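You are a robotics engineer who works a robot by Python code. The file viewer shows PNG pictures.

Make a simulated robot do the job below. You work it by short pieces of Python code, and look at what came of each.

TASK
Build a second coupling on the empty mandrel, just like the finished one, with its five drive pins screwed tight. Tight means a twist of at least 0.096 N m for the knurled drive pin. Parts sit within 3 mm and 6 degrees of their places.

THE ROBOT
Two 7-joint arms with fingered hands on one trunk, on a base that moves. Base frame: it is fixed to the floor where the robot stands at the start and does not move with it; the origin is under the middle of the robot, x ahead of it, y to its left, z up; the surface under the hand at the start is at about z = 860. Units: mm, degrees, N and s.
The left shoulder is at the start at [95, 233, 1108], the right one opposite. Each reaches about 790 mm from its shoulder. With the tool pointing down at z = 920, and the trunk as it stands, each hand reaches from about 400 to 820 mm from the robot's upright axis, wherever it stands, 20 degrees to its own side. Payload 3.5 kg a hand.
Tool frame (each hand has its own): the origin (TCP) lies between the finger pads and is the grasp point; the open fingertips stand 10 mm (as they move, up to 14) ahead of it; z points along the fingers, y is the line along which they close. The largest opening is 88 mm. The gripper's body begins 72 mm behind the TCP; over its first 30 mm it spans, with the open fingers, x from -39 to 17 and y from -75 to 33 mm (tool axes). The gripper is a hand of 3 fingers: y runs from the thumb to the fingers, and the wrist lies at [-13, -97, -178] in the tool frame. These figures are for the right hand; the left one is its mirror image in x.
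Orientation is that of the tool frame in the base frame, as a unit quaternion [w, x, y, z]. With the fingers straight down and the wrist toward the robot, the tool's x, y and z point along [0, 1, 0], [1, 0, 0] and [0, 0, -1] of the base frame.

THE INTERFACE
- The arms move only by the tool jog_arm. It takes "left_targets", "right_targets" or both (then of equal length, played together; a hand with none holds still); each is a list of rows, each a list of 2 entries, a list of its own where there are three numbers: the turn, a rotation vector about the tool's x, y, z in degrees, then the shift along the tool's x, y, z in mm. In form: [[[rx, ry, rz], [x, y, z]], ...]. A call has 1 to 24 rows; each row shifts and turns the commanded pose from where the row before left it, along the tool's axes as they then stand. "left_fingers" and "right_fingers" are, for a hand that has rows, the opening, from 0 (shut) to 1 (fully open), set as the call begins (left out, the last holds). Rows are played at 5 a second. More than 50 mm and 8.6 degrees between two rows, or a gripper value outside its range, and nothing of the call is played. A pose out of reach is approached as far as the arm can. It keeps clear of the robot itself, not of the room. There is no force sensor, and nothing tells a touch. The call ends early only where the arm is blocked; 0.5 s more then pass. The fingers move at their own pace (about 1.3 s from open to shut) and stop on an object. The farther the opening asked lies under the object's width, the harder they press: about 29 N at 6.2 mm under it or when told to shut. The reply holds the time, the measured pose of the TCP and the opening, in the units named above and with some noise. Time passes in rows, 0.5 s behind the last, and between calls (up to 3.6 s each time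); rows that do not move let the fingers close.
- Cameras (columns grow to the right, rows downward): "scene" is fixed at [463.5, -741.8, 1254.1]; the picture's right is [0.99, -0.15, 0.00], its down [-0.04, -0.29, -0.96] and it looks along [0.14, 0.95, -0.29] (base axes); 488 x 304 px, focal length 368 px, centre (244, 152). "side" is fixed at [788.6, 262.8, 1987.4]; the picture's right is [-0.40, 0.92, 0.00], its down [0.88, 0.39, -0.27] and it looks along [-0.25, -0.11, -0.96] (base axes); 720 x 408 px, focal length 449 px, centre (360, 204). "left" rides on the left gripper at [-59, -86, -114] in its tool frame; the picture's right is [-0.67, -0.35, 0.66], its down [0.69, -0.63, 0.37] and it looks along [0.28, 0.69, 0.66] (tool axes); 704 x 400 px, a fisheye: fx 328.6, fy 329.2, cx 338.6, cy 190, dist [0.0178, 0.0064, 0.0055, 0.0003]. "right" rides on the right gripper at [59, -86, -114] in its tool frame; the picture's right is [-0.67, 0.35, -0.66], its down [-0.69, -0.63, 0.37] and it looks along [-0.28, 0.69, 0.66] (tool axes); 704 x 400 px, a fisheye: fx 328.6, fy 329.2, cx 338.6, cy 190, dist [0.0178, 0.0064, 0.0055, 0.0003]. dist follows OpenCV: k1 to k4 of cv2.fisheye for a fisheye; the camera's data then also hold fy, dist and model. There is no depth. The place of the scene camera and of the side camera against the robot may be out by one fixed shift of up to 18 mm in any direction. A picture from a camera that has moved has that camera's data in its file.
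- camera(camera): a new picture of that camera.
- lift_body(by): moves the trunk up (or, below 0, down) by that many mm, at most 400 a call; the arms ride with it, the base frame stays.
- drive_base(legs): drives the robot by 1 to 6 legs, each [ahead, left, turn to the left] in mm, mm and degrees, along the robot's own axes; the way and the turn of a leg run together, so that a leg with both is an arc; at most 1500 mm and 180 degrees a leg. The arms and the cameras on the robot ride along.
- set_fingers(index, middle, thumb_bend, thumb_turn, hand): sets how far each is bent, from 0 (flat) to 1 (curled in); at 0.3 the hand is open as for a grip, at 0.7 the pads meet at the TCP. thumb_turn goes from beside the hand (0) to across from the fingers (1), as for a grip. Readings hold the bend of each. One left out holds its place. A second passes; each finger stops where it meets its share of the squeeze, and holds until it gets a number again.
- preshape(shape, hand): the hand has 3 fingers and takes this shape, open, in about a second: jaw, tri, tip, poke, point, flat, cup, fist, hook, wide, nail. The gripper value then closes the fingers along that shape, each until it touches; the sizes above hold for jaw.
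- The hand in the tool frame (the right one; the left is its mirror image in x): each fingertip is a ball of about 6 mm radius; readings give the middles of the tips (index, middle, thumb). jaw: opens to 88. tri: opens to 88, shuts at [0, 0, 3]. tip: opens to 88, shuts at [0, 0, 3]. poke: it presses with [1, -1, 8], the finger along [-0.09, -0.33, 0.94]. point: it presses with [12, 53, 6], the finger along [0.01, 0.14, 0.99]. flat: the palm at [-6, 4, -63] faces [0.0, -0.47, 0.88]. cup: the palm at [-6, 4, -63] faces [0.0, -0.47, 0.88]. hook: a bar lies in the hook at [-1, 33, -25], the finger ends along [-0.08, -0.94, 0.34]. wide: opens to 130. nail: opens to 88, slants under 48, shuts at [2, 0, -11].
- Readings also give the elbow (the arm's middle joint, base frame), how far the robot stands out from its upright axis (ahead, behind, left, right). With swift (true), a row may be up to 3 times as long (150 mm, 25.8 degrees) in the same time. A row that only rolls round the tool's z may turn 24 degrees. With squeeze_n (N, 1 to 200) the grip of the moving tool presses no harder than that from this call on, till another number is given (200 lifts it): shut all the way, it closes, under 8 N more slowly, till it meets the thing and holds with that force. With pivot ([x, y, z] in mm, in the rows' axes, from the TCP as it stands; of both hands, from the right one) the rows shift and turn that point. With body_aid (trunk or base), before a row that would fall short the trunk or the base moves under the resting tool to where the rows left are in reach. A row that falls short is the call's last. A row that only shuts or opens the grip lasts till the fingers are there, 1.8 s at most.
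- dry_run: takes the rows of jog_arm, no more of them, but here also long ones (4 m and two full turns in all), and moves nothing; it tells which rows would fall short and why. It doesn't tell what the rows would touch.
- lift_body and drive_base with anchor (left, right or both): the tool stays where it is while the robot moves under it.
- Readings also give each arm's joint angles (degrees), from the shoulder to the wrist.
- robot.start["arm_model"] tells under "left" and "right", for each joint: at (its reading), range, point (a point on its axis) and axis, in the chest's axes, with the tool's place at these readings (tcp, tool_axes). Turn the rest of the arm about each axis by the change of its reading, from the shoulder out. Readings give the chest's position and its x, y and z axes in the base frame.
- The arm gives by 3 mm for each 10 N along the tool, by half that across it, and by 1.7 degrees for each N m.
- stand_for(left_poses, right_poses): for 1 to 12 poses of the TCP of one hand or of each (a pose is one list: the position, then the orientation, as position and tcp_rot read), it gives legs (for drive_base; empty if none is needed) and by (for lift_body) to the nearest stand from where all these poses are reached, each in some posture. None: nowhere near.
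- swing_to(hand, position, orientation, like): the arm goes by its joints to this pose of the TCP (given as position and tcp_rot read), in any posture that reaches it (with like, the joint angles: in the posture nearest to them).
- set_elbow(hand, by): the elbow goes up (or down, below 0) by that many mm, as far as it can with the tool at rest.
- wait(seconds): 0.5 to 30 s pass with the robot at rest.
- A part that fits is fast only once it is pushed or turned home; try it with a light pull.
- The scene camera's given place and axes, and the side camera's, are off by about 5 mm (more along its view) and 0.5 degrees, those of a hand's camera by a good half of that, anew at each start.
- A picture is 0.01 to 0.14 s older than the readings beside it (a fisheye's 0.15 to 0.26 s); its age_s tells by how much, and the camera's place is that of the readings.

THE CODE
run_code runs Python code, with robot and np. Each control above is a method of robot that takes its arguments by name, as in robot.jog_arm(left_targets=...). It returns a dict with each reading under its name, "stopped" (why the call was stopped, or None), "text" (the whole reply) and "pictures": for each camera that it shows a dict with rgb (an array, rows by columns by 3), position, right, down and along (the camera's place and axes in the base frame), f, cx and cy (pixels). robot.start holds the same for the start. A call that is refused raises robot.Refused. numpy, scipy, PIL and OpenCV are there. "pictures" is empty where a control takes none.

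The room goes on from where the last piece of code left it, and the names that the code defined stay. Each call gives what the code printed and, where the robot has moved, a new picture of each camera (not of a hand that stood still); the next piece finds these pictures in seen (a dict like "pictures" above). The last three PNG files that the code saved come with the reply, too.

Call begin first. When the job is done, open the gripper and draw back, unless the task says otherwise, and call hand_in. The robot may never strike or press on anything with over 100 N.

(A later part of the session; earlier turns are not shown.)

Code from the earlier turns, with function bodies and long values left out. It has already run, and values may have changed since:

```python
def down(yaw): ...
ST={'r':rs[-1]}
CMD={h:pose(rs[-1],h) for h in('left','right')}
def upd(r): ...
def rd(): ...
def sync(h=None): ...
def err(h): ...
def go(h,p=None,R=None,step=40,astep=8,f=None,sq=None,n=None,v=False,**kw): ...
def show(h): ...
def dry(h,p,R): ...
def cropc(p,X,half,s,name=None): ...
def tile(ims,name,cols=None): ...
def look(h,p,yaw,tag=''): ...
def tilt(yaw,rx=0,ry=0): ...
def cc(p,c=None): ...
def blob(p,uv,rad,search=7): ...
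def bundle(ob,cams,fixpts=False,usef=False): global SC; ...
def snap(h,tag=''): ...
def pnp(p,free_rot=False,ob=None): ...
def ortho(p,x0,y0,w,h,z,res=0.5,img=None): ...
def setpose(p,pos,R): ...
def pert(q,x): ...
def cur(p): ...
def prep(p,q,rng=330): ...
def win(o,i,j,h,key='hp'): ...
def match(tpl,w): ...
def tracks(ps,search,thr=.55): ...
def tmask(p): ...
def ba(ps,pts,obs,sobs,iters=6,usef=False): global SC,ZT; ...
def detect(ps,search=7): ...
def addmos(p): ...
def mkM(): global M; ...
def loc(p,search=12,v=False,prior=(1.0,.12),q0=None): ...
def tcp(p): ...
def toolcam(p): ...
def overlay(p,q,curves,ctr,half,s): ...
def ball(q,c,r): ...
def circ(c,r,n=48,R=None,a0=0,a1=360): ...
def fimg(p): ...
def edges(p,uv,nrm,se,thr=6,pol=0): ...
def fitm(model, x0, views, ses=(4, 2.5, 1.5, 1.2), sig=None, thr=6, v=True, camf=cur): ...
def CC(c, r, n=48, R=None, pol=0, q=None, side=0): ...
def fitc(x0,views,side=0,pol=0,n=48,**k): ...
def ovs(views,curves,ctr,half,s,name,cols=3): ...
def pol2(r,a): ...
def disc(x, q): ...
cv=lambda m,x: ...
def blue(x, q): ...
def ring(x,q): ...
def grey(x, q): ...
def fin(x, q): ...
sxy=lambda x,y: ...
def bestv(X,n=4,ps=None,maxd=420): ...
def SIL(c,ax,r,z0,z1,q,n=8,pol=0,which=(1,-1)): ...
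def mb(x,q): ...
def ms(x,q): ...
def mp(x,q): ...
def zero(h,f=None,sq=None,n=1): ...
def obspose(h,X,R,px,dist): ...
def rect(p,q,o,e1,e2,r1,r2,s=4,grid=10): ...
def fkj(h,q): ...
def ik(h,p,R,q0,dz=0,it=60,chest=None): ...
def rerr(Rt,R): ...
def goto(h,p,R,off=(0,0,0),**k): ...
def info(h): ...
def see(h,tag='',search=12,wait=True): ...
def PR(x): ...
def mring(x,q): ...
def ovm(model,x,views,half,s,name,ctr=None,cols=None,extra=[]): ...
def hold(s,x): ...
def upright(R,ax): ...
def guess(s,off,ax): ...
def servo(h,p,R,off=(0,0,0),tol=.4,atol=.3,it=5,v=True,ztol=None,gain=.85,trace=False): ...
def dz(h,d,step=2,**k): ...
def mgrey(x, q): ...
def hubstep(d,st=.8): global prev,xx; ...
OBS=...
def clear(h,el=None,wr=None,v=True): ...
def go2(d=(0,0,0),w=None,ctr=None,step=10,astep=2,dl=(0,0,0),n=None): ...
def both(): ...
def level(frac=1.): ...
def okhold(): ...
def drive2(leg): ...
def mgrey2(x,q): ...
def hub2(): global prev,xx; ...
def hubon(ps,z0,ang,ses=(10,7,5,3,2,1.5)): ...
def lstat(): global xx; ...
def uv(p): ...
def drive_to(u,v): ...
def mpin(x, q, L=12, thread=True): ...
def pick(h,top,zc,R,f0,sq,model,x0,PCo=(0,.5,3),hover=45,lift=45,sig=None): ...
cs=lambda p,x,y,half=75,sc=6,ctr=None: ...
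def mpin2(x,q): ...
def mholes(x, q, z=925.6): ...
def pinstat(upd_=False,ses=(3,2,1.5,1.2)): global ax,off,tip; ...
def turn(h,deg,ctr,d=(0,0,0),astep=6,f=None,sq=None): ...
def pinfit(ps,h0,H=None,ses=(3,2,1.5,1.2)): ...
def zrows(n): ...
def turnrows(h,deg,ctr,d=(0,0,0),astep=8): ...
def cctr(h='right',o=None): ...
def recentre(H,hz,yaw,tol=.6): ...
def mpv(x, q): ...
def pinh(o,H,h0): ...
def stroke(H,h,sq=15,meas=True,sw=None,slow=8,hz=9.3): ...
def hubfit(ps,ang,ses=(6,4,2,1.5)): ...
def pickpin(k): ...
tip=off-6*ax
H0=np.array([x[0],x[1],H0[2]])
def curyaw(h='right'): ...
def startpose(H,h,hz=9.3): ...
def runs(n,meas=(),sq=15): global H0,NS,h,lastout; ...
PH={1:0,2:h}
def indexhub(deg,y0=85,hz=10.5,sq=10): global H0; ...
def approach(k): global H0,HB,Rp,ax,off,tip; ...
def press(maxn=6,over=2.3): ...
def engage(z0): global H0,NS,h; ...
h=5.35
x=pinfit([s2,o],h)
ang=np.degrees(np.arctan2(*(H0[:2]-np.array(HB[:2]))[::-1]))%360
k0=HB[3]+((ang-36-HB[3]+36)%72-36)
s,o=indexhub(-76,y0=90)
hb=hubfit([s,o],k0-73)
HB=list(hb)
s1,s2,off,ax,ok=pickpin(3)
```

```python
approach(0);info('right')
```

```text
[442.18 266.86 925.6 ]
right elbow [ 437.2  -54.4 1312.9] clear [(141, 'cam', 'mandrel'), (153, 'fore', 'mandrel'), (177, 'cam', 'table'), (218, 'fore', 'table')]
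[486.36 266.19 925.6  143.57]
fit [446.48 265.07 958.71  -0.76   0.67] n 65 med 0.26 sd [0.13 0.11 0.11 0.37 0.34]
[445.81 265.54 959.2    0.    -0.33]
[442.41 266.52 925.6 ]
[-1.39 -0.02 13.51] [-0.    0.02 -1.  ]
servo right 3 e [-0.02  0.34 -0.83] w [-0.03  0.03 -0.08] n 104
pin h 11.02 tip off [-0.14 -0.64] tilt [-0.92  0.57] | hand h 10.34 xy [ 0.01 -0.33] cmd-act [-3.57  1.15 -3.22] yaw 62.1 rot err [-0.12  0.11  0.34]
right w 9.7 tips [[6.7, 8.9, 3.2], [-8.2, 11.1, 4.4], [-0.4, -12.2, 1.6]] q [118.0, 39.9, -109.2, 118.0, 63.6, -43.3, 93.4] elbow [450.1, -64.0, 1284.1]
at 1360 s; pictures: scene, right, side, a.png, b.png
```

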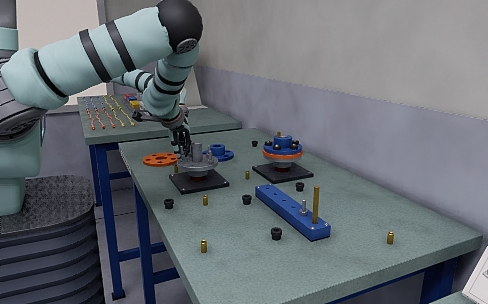

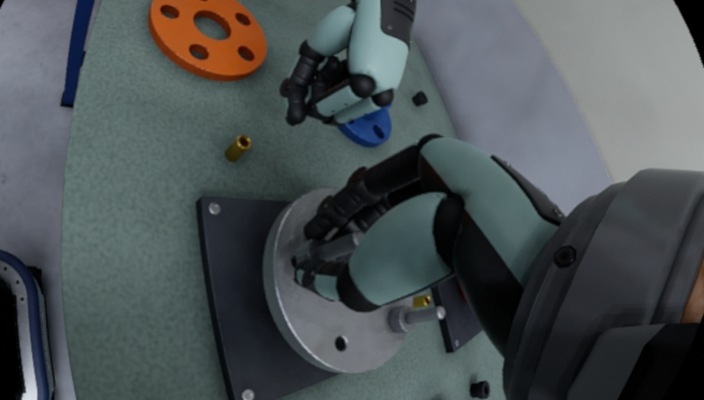

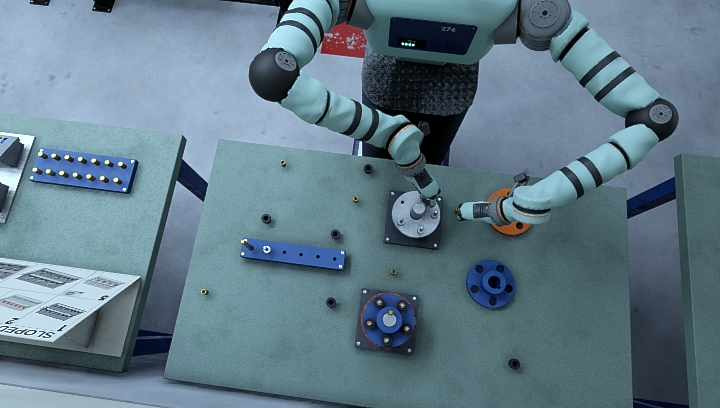

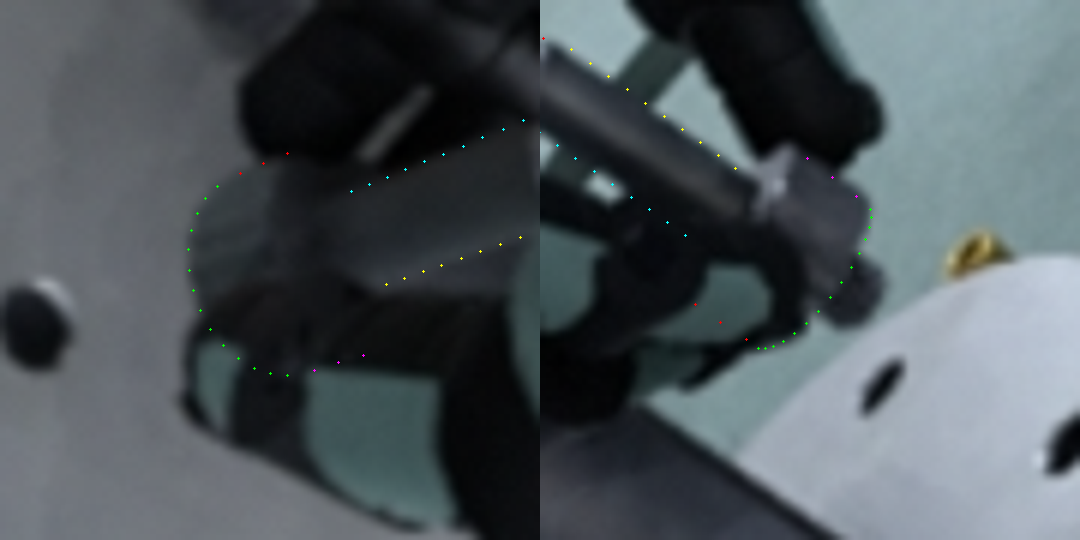

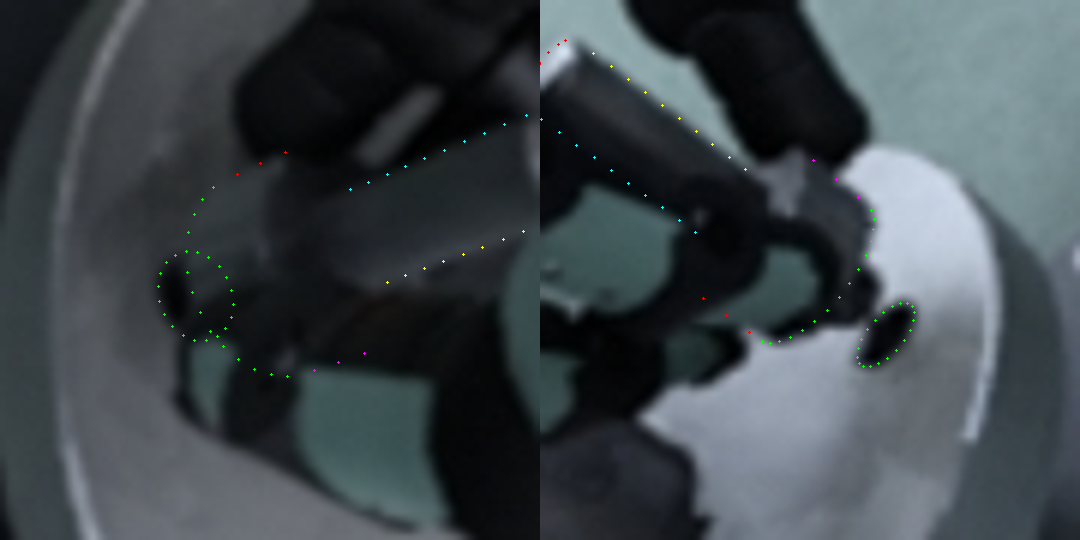

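```python
s,o,x=pinstat(True)
Rp=upright(down(62),ax);s=servo('right',H0+[0,0,3],Rp,tip,tol=.5,ztol=1,it=4)
s,o,x=pinstat()
s,o,x,z0=press(over=2.0)
if 4.2<x[2]-H0[2]<5.9 and np.hypot(x[3],x[4])<3: print(engage(z0))
else: ovm(mpin2,x,[s,o],45,6,'b.png',extra=[circ(H0,4.1,20)])
```

```text
pin h 10.99 tip off [-0.17 -0.67] tilt [-0.87  0.64] | hand h 10.34 xy [ 0.01 -0.33] cmd-act [-3.58  1.14 -3.23] yaw 62.1 rot err [-0.12  0.11  0.34]
servo right 4 e [ 0.39 -0.38 -0.29] w [ 0.31 -0.32 -0.1 ] n 102
pin h 9.33 tip off [-0.58  0.27] tilt [0.   0.38] | hand h 9.27 xy [-0.38  0.43] cmd-act [-3.71  0.32 -3.81] yaw 62.1 rot err [ 0.01  0.17 -0.03]
neutral -3.822925061620708
pin h 8.06 tip off [-0.28  1.16] tilt [0.3 0. ] | hand h 8.08 xy [-0.3   1.17] cmd-act [-3.79 -0.42 -4.12] yaw 62.1 rot err [ 0.01  0.16 -0.02]
pin h 6.97 tip off [0.14 0.59] tilt [ 0.13 -0.19] | hand h 6.97 xy [0.07 0.67] cmd-act [-4.16  0.07 -4.5 ] yaw 62.1 rot err [ 0.02  0.16 -0.02]
pin h 6.24 tip off [0.19 0.68] tilt [ 0.07 -0.4 ] | hand h 6.18 xy [0.   0.85] cmd-act [-4.09 -0.11 -5.21] yaw 62.1 rot err [ 0.01  0.17 -0.02]
pin h 5.31 tip off [0.41 0.36] tilt [-0.04 -0.48] | hand h 4.95 xy [0.07 0.56] cmd-act [-4.15  0.2  -5.49] yaw 62.1 rot err [-0.03  0.21 -0.01]
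pin h 5.29 tip off [0.15 0.25] tilt [-0.26 -0.35] | hand h 4.40 xy [-0.07  0.75] cmd-act [-4.    0.01 -6.44] yaw 62.1 rot err [-0.06  0.24 -0.  ]
pin h 3.57 tip off [2.09 0.45] tilt [ 0.85 -3.97] | hand h 4.60 xy [0.07 0.19] cmd-act [-4.42  0.37 -5.63] yaw 50.2 rot err [-0.01  0.13 -0.17]
pin h 5.57 tip off [ 0.4  -0.71] tilt [ 0.35 -0.31] | hand h 6.17 xy [-0.26 -0.58] cmd-act [-4.08  1.12 -2.2 ] yaw 50.3 rot err [ 0.05  0.1  -0.2 ]
held True
[-0.23 -0.64  5.27] [ 0.14 -0.13]
True
at 1379 s; pictures: scene, right, side, a.png
```

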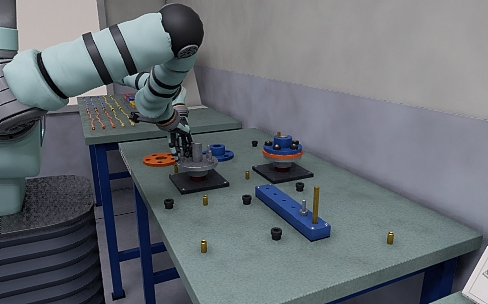

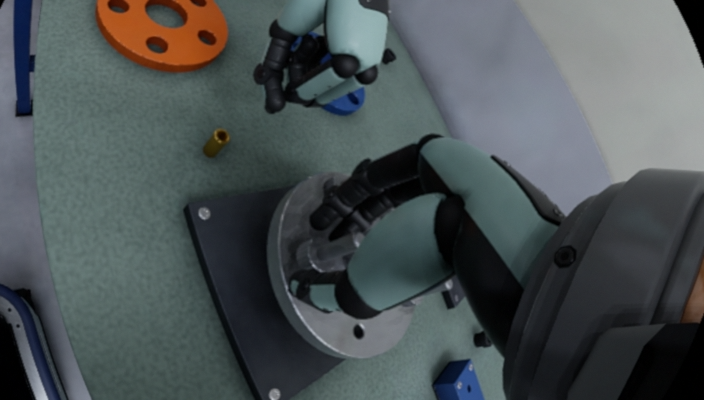

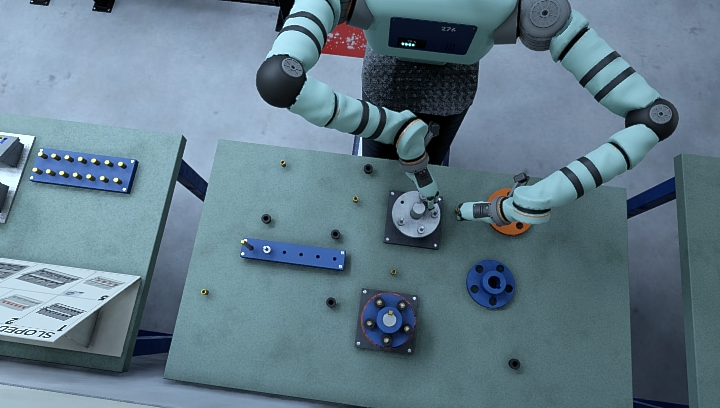

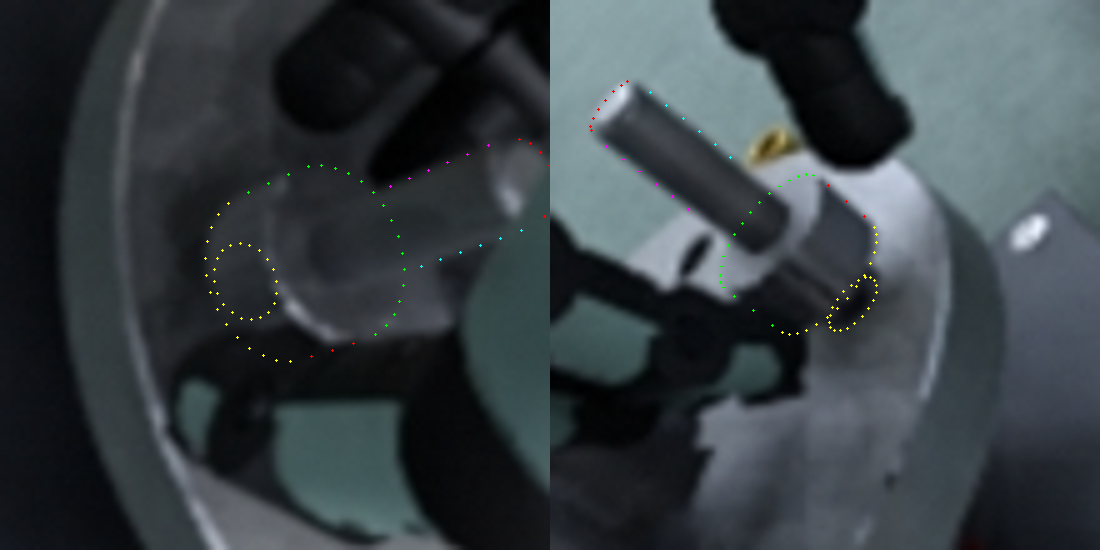

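```python
Y0=127;h=5.35
zero('right',.33,15,n=2);startpose(H0,h)
runs(9,(1,4,8));info('right')
xx,s,o,s2=lastout;x=pinfit([s2,o],h);print(np.array(x[:3])-H0,x[3:]);ovm(mpin,x,[s2,o],55,5,'a.png')
```

```text
servo right 1 e [-0.57  0.26  0.36] w [-0.13  0.17  0.1 ] n 81
e [-0.03  0.98  0.68] pin [ 0.02 -0.19  4.61] hand [ 0.9  -0.16 11.13] twist -0.03 rel [-0.01  0.01  0.03] w 9.4 [[7.7, 10.9, 3.1], [-8.3, 10.4, 3.6], [0.2, -11.5, 2.8]]
2 4.82
e [ 0.19  0.2  -0.27] pin [-0.72 -0.04  3.83] hand [-0.28 -0.23 10.6 ] twist -0.04 rel [0.02 0.   0.01] w 12.8 [[6.1, 12.0, 2.8], [-7.3, 11.8, 3.2], [0.5, -9.8, 2.0]]
5 4.03
e [-0.2  -0.79 -0.21] pin [-0.72 -0.22  2.84] hand [0.81 0.53 9.62] twist 0.09 rel [-0.05 -0.03  0.15] w 7.9 [[9.0, 9.5, 4.3], [-7.6, 11.4, 3.4], [-0.1, -12.6, 1.6]]
9 2.97
right w 29.5 tips [[6.4, 21.3, 4.4], [-6.7, 21.1, 2.7], [-0.2, -21.3, 3.2]] q [129.8, 24.8, -136.1, 92.3, 12.1, 41.9, 59.8] elbow [412.2, 13.5, 1323.9]
[0.49 0.02 3.16] [-0.5  -0.58]
at 1470 s; pictures: scene, right, side, a.png
```

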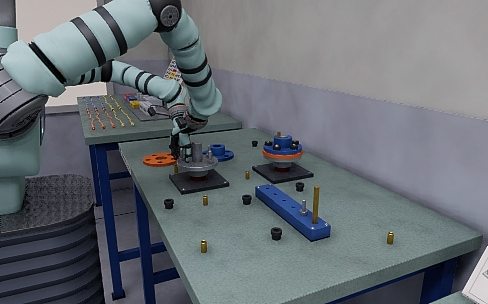

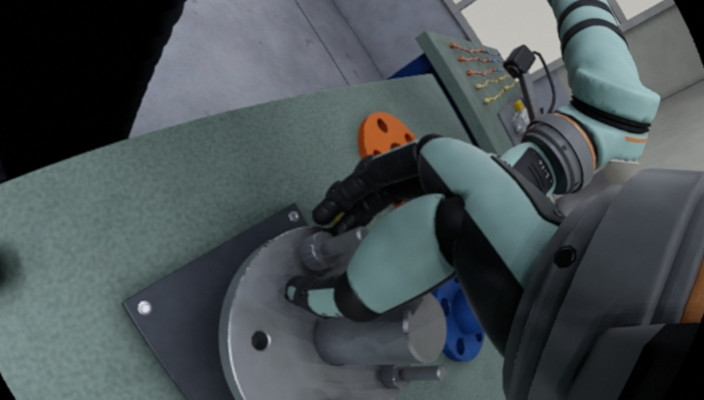

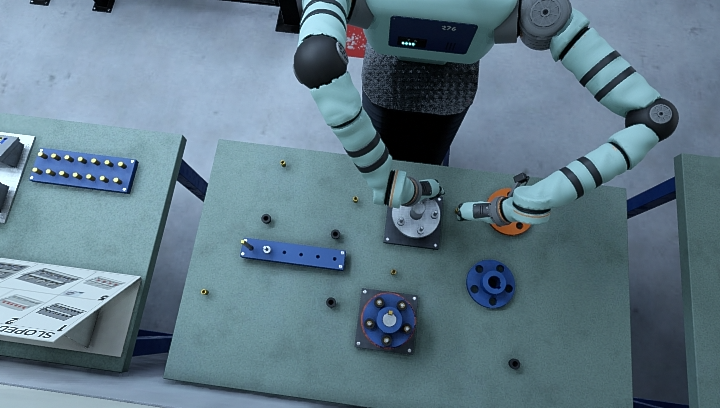

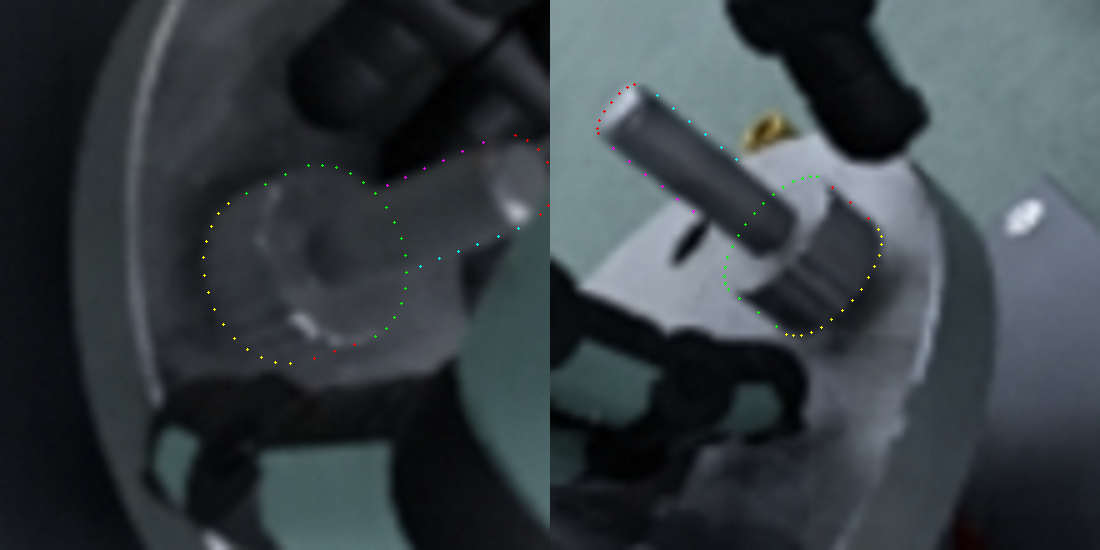

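```python
runs(8,(2,5,7));info('right')
xx,s,o,s2=lastout;x=pinfit([s2,o],h);print(np.array(x[:3])-H0,x[3:]);ovm(mpin,x,[s2,o],55,5,'a.png')
```

```text
e [ 0.51 -0.87  0.07] pin [0.02 0.11 0.98] hand [-0.19 -0.8   8.85] twist 0.09 rel [-0.03 -0.01  0.12] w 10.5 [[7.0, 9.9, 2.2], [-7.9, 11.1, 3.2], [0.7, -11.9, 2.1]]
12 2.18
e [-1.58 -0.06 -0.12] pin [ 0.34 -0.15  1.2 ] hand [-0.32  0.03  9.19] twist 0.02 rel [-0.02  0.02  0.02] w 10.0 [[6.3, 10.8, 3.3], [-9.7, 10.4, 3.0], [-1.3, -11.7, 2.3]]
15 1.39
e [ 0.7   0.15 -0.14] pin [-0.92  0.28  0.75] hand [1.14 0.92 8.72] twist 0.08 rel [-0.01 -0.03 -0.03] w 11.1 [[7.2, 11.6, 3.3], [-7.3, 10.5, 3.3], [-0.6, -13.2, 2.0]]
17 0.86
right w 28.7 tips [[8.3, 19.8, 3.5], [-6.6, 20.8, 4.3], [-0.2, -20.7, 2.1]] q [129.8, 24.8, -136.0, 92.2, 11.8, 42.1, 60.1] elbow [411.4, 12.8, 1323.9]
[-0.15  0.19  1.07] [-0.3  -0.44]
at 1548 s; pictures: scene, side, a.png
```

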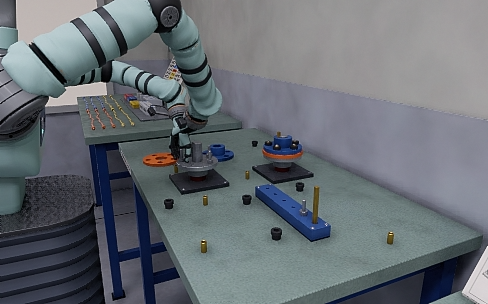

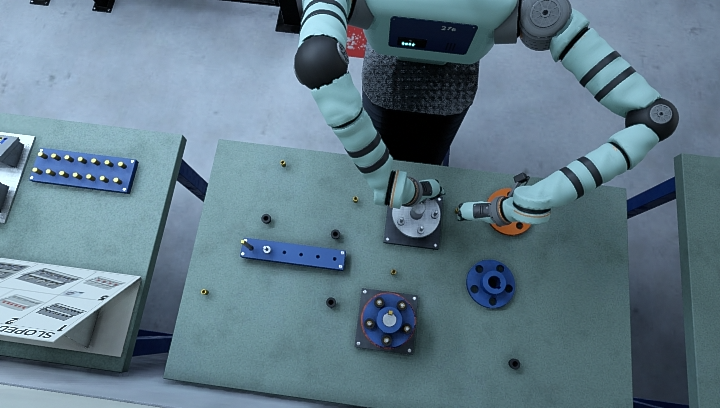

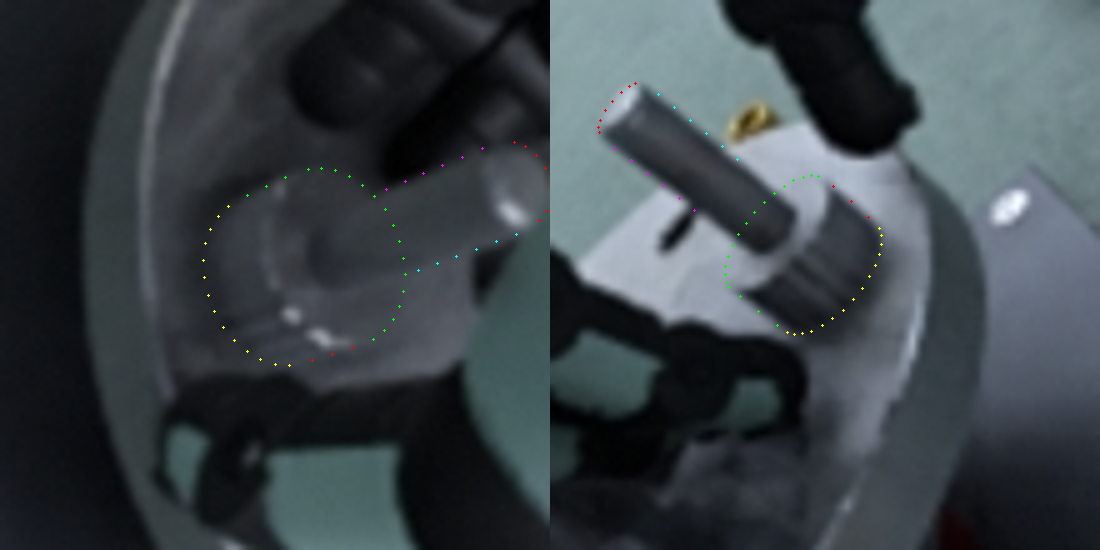

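```python
def pinang(H): return np.degrees(np.arctan2(*(H[:2]-np.array(HB[:2]))[::-1]))%360
def keyang(H):
    ang=pinang(H);return HB[3]+((ang-36-HB[3]+36)%72-36)
def finestroke(step=9.5,n=8,sq=15):
    global h,H0
    e=recentre(H0,9.3,Y0);zero('right',0,sq,n=4)
    s=see('right');k0=hubfit([s],keyang(H0),ses=(3,2,1.5))[3];L=[round(k0,1)];seated=False
    for i in range(n):
        turn('right',-step,cctr(),astep=5);h-=step/360*1.25
        s=see('right');k=hubfit([s],k0,ses=(6,3,2,1.5))[3];L.append((round(k-k0,1),round(float(np.array(ST['r']['right_fingertips'])[:,1]@[.5,.5,-1]),1)))
        if k-k0<-2.5: seated=True;break
    print(L,'h',h)
    zero('right',.33,sq,n=3);s=see('right');o=see('left',wait=False);hb=hubfit([s,o],k);print(hb)
    return seated,hb,s,o
for it in range(2):
    seated,hb,s,o=finestroke()
    HB=list(hb);HB[2]=925.6;H0=np.array(HB[:3])+pol2(43.95,HB[3]+36)
    if seated:break
    turn('right',Y0-curyaw(),cctr(),astep=8)
print(seated,H0,curyaw())
x=pinfit([s,o],.5);print(np.array(x[:3])-H0,x[3:]);ovm(mpin,x,[s,o],55,5,'a.png')
```

```text
[np.float64(143.1), (np.float64(-0.3), 23.0), (np.float64(-1.2), 22.5), (np.float64(1.0), 21.8), (np.float64(-0.5), 22.3), (np.float64(-0.0), 22.0), (np.float64(-0.1), 22.4), (np.float64(-0.1), 22.6), (np.float64(-1.2), 22.9)] h 0.5981111111111075
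[486.13 266.7  925.65 141.78]
[np.float64(142.8), (np.float64(0.1), 23.7), (np.float64(-1.3), 22.8), (np.float64(-0.1), 22.8), (np.float64(-0.2), 21.8), (np.float64(0.2), 21.8), (np.float64(0.1), 21.9), (np.float64(0.0), 22.8), (np.float64(0.4), 22.8)] h 0.33422222222221853
[486.25 266.22 925.49 143.49]
False [442.3  266.61 925.6 ] 126.99999999999999
[-0.08  0.28  0.41] [-0.32  0.35]
at 1586 s; pictures: scene, right, side, a.png
```

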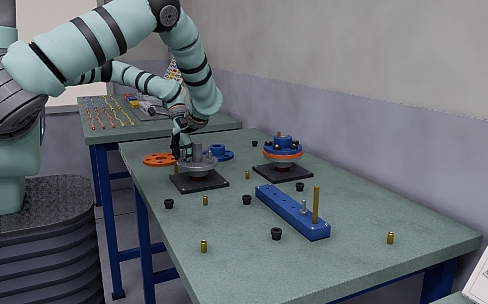

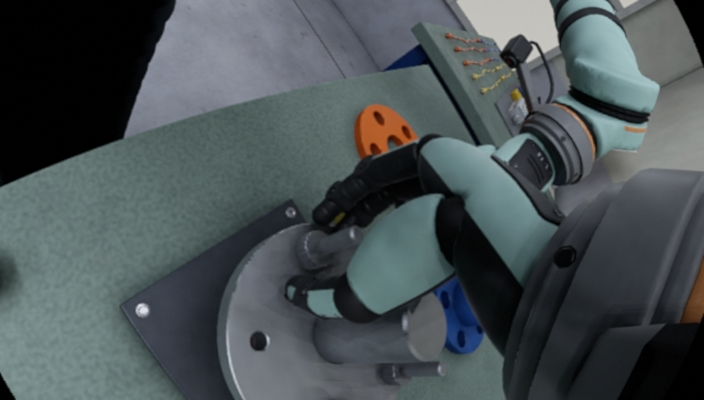

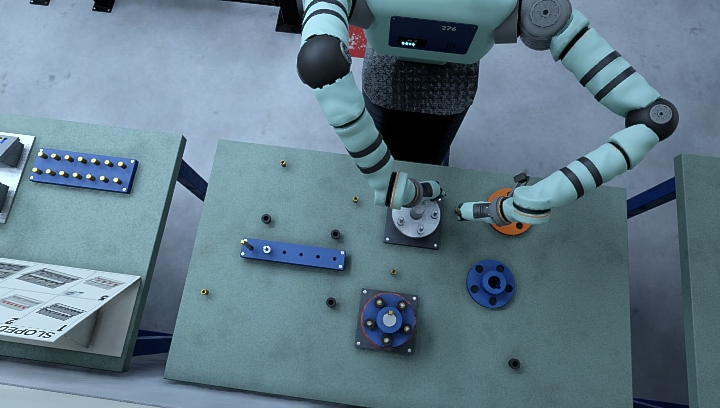

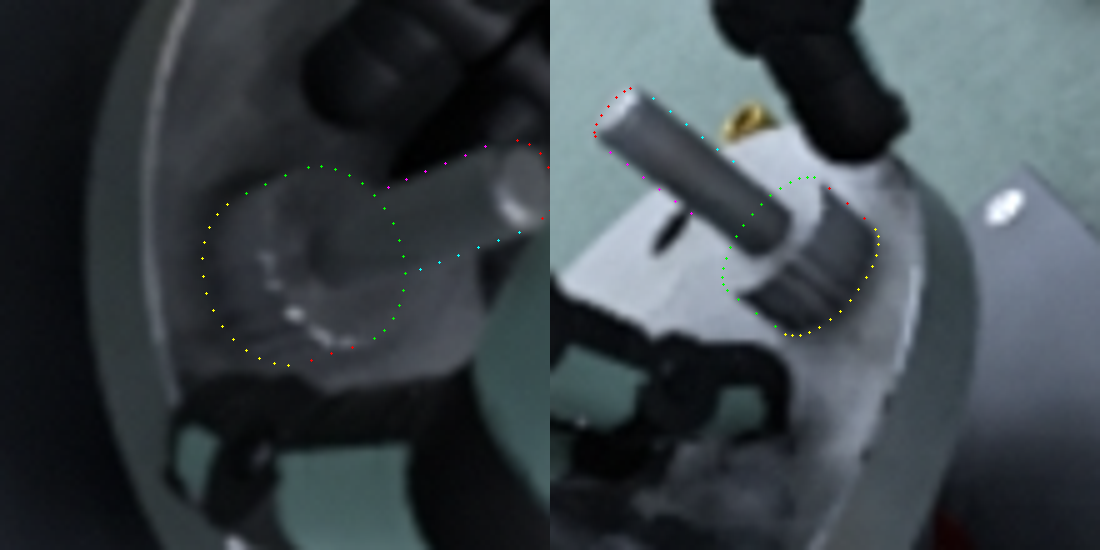

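```python
for it in range(3):
    seated,hb,s,o=finestroke()
    HB=list(hb);HB[2]=925.6;H0=np.array(HB[:3])+pol2(43.95,HB[3]+36)
    if seated:break
    turn('right',Y0-curyaw(),cctr(),astep=8)
print(seated,H0,curyaw())
x=pinfit([s,o],.1);print(np.array(x[:3])-H0,x[3:]);ovm(mpin,x,[s,o],55,5,'a.png');ovm(mholes,hb,[s,o],110,3,'b.png')
```

```text
[np.float64(143.2), (np.float64(-0.9), 23.4), (np.float64(-2.0), 23.2), (np.float64(0.6), 23.2), (np.float64(-2.0), 23.8), (np.float64(-2.2), 23.8), (np.float64(-2.8), 22.1)] h 0.1363055555555519
[485.98 266.44 925.45 140.93]
True [442.09 268.79 925.6 ] 69.9999999999999
[0.57 0.57 0.46] [ 0.01 -1.08]
at 1600 s; pictures: scene, right, side, a.png, b.png
```

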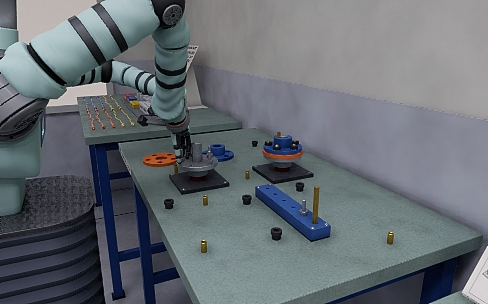

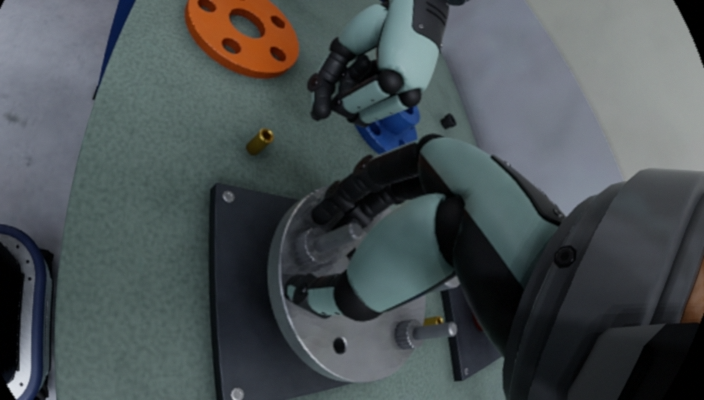

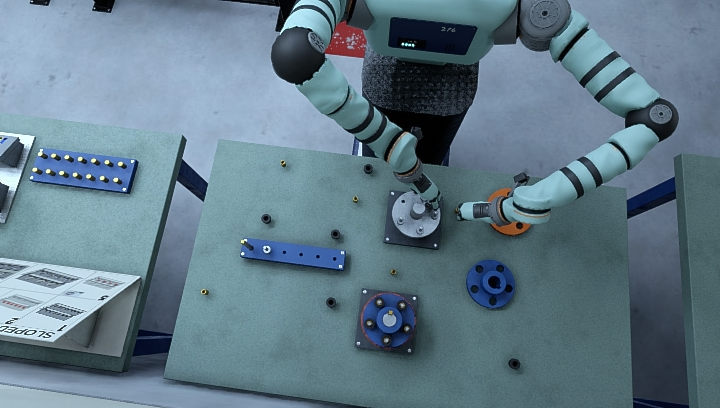

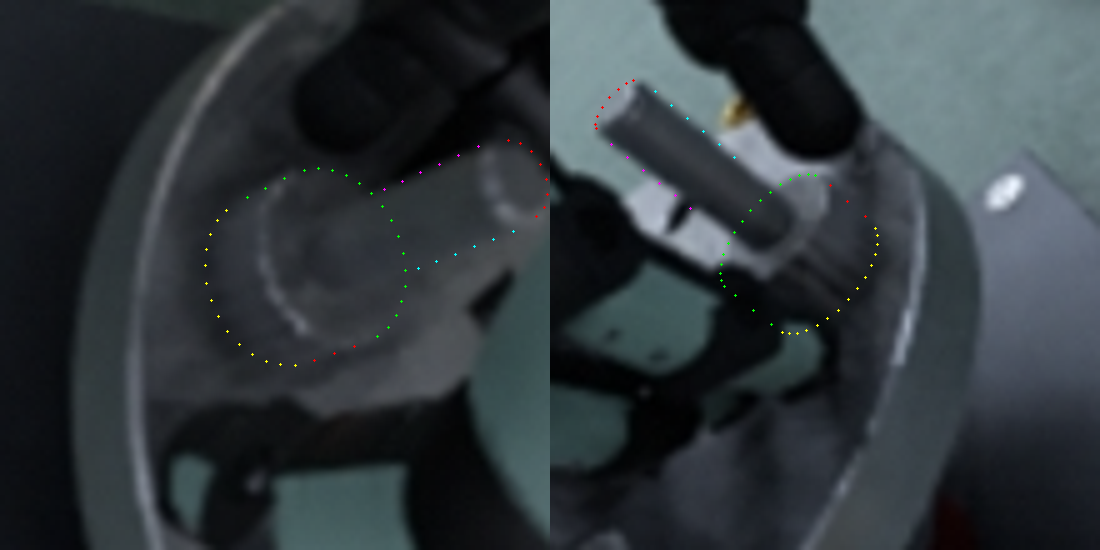

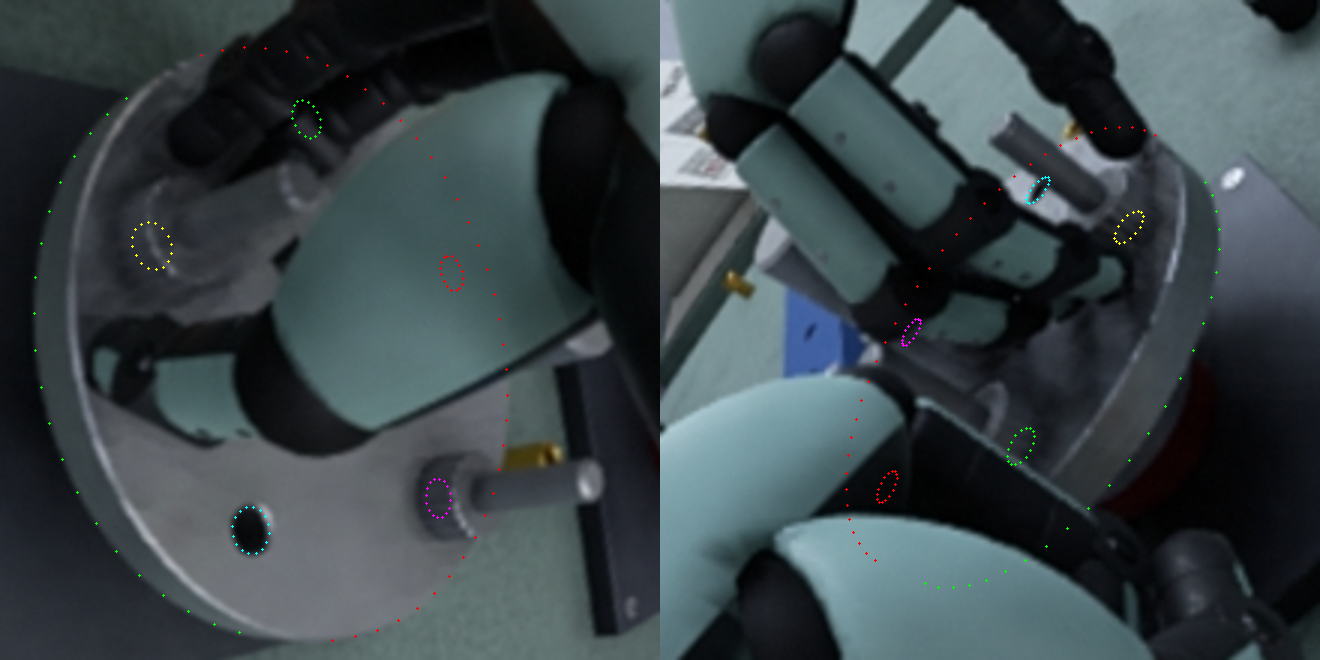

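```python
def finestroke(step=9.5,n=8,sq=15,thr=4.5):
    global h,H0
    e=recentre(H0,9.3,Y0);zero('right',0,sq,n=4)
    s=see('right');k0=hubfit([s],keyang(H0),ses=(3,2,1.5))[3];L=[round(float(k0),1)];seated=False;k=k0
    for i in range(n):
        turn('right',-step,cctr(),astep=5);h-=step/360*1.25
        s=see('right');k=hubfit([s],k,ses=(6,3,2,1.5))[3];tp=np.array(ST['r']['right_fingertips']);L.append((round(float(k-k0),1),round(float(tp[:,1]@[.5,.25,-1]+.25*tp[1,1]),1)))
        if k-k0<-thr: seated=True;break
    print(L,'h',h)
    zero('right',.33,sq,n=3);s=see('right');o=see('left',wait=False);hb=hubfit([s,o],k);print(hb)
    return seated,hb,s,o
turn('right',Y0-curyaw(),cctr(),astep=8)
seated,hb,s,o=finestroke(step=6,n=12)
HB=list(hb);HB[2]=925.6;H0=np.array(HB[:3])+pol2(43.95,HB[3]+36)
print(seated,H0,curyaw());ovm(mholes,hb,[s,o],110,3,'b.png')
```

```text
[141.1, (-1.2, 22.0), (-5.3, 22.1)] h 0.09463888888888525
[486.76 266.22 925.31 138.25]
True [443.03 270.62 925.6 ] 115.00000000000007
at 1610 s; pictures: scene, right, side, b.png
```

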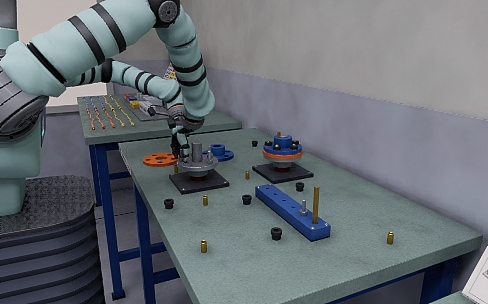

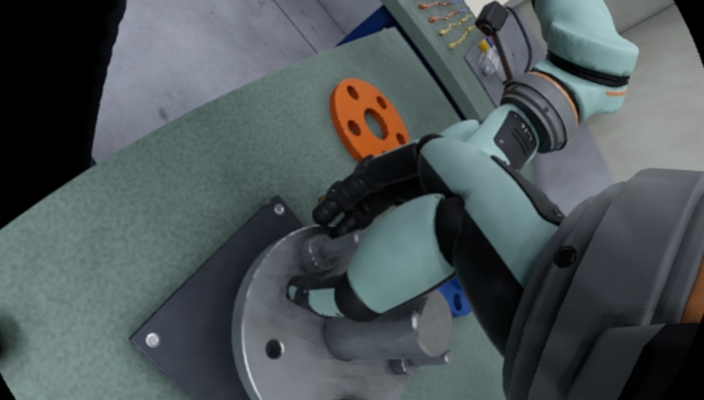

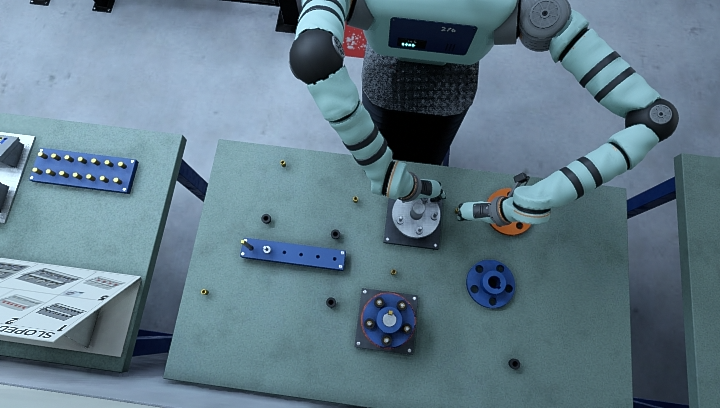

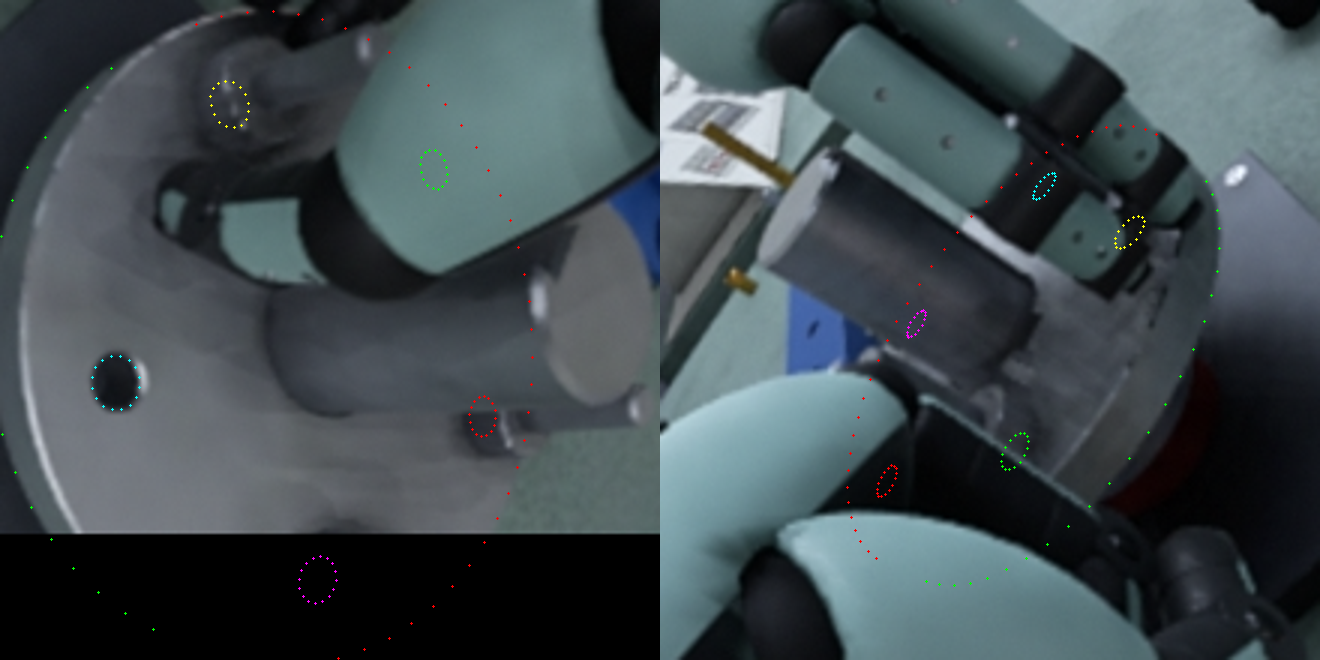

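```python
PH[4]=0.05
HB[0],HB[1]=486.15,266.4;H0=np.array(HB[:3])+pol2(43.95,HB[3]+36)
k0=HB[3]
s,o=indexhub(-69,y0=85)
hb=hubfit([s,o],k0-67);print(hb);ovm(mholes,hb,[s,o],110,3,'b.png');clear('right')
HB=list(hb);HB[2]=925.6;HB[3]%=360
dz('right',45,5);dz('right',55,15);rd();sync('right')
print(OBS if len(str(OBS))<2500 else list(OBS))
```

```text
servo right 3 e [-0.76 -0.18  0.09] w [0.   0.2  0.07] n 88
right w 12.4 tips [[7.2, 12.3, 3.5], [-8.3, 11.3, 2.1], [-0.1, -11.8, 1.9]] q [131.8, 31.1, -130.1, 109.9, 42.6, -3.1, 85.2] elbow [413.0, -17.1, 1336.2]
right w 12.2 tips [[7.8, 12.2, 2.9], [-8.3, 9.9, 2.7], [-0.1, -11.8, 1.9]] q [136.4, 12.7, -125.1, 99.6, 92.6, -51.1, 134.7] elbow [367.5, 73.5, 1335.0]
[486.28 266.68 925.59  71.69]
right elbow [ 367.    74.8 1332.5] clear [(113, 'cam', 'mandrel'), (113, 'fore', 'mandrel'), (145, 'cam', 'table'), (186, 'fore', 'table')]
{'mandrel': ([np.float64(486.0), np.float64(266.3)], 15, 981), 'finkey': ([746.8, 300.7], 28, 993), 'fin': ([746.8, 300.7], 62, 962), 'key': ([721.7, -76.2], 6, 969), 'blue': (array([561.35, 501.56]), 28, 899), 'pin0': (array([662.48, 125.37]), 9, 924), 'pin1': (array([674.04,  85.06]), 9, 924), 'pin2': (array([685.94,  44.78]), 9, 924), 'pin3': (array([697.67,   4.45]), 9, 924), 'pin4': (array([709.37, -35.76]), 9, 924)}
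at 1629 s; pictures: scene, right, side, b.png
```

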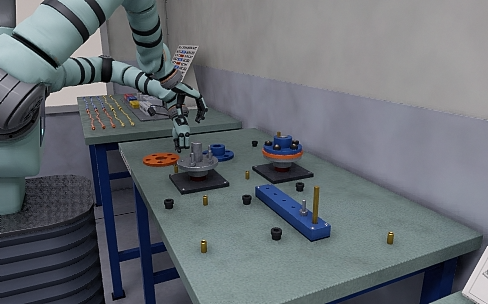

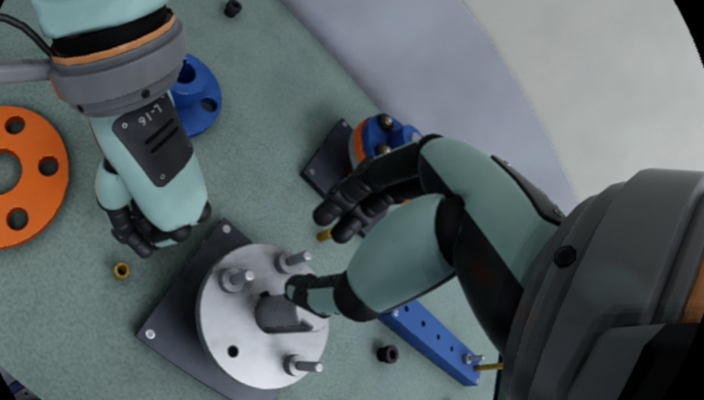

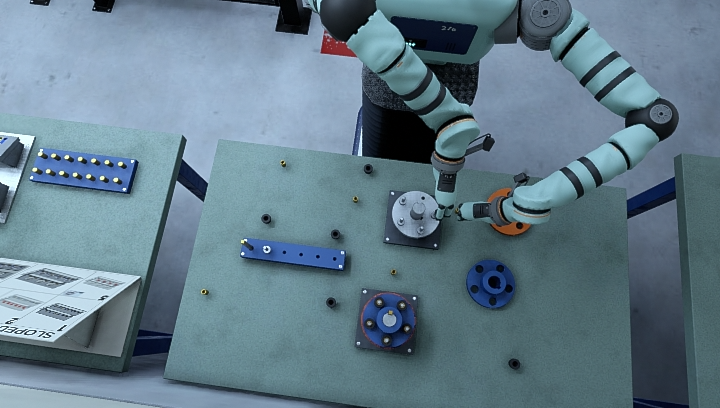

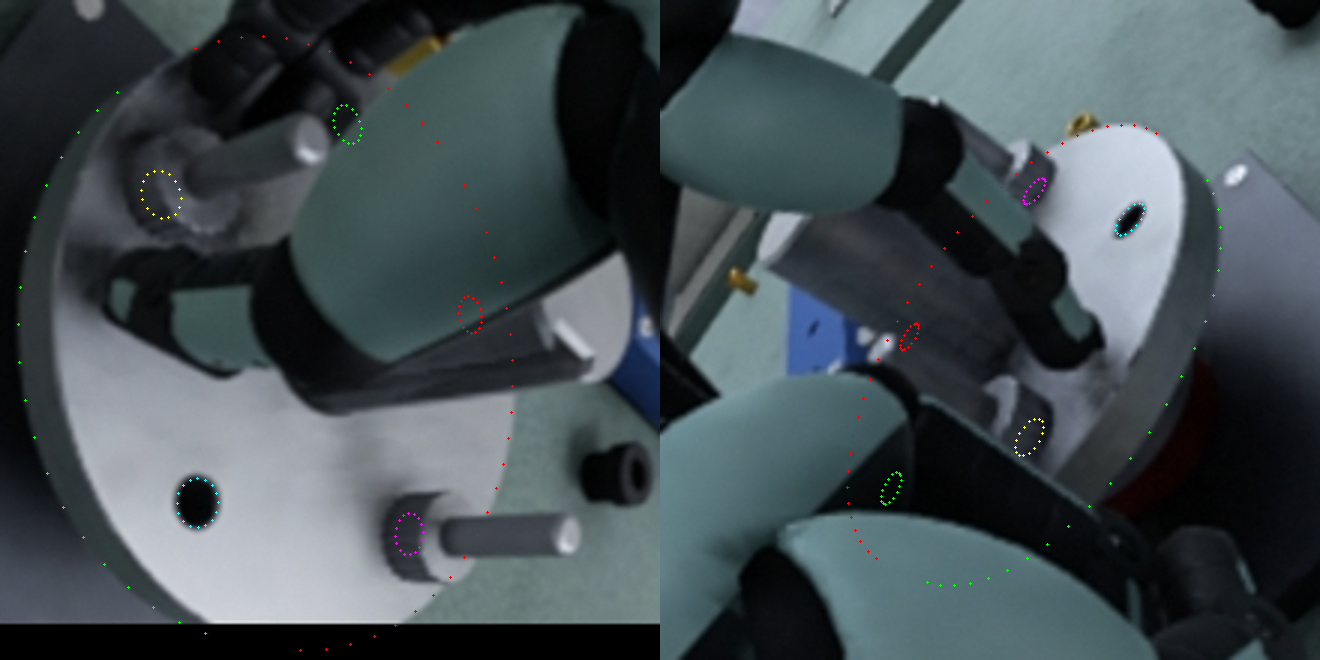

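```python
s1,s2,off,ax,ok=pickpin(4);print(off,ax,ok)
ovm(mpin2,guess(s2,off,ax),[s2],45,6,'a.png')
from PIL import Image
Image.fromarray(s1['rgb']).resize((1408,800)).save('b.png')
```

```text
right elbow [ 421.2 -239.7 1262.9] clear [(130, 'cam', 'key'), (130, 'cam', 'pin3'), (131, 'cam', 'pin2'), (132, 'fore', 'key')]
servo right 1 e [-0.16 -0.44  0.09] w [-0.04 -0.21 -0.01] n 134
fit [709.55 -35.9  886.98  -0.35  -1.91] n 44 med 0.11 sd [0.15 0.1  0.23 0.26 0.34]
servo right 3 e [-0.61  0.01 -0.14] w [-0.02 -0.19 -0.01] n 96
right w 11.8 tips [[6.5, 11.2, 3.3], [-7.9, 11.6, 3.0], [0.6, -11.7, 1.5]] q [103.4, 69.8, -120.4, 91.1, 76.8, -32.1, 71.2] elbow [434.8, -232.8, 1239.2]
right w 12.1 tips [[7.5, 11.0, 2.9], [-8.0, 11.0, 2.8], [0.3, -12.0, 2.5]] q [106.7, 71.6, -119.9, 91.9, 83.9, -35.2, 66.0] elbow [421.7, -238.2, 1259.8]
[ 0.14 -0.06 12.82] [ 0. -0. -1.] True
at 1650 s; pictures: scene, right, side, a.png, b.png
```

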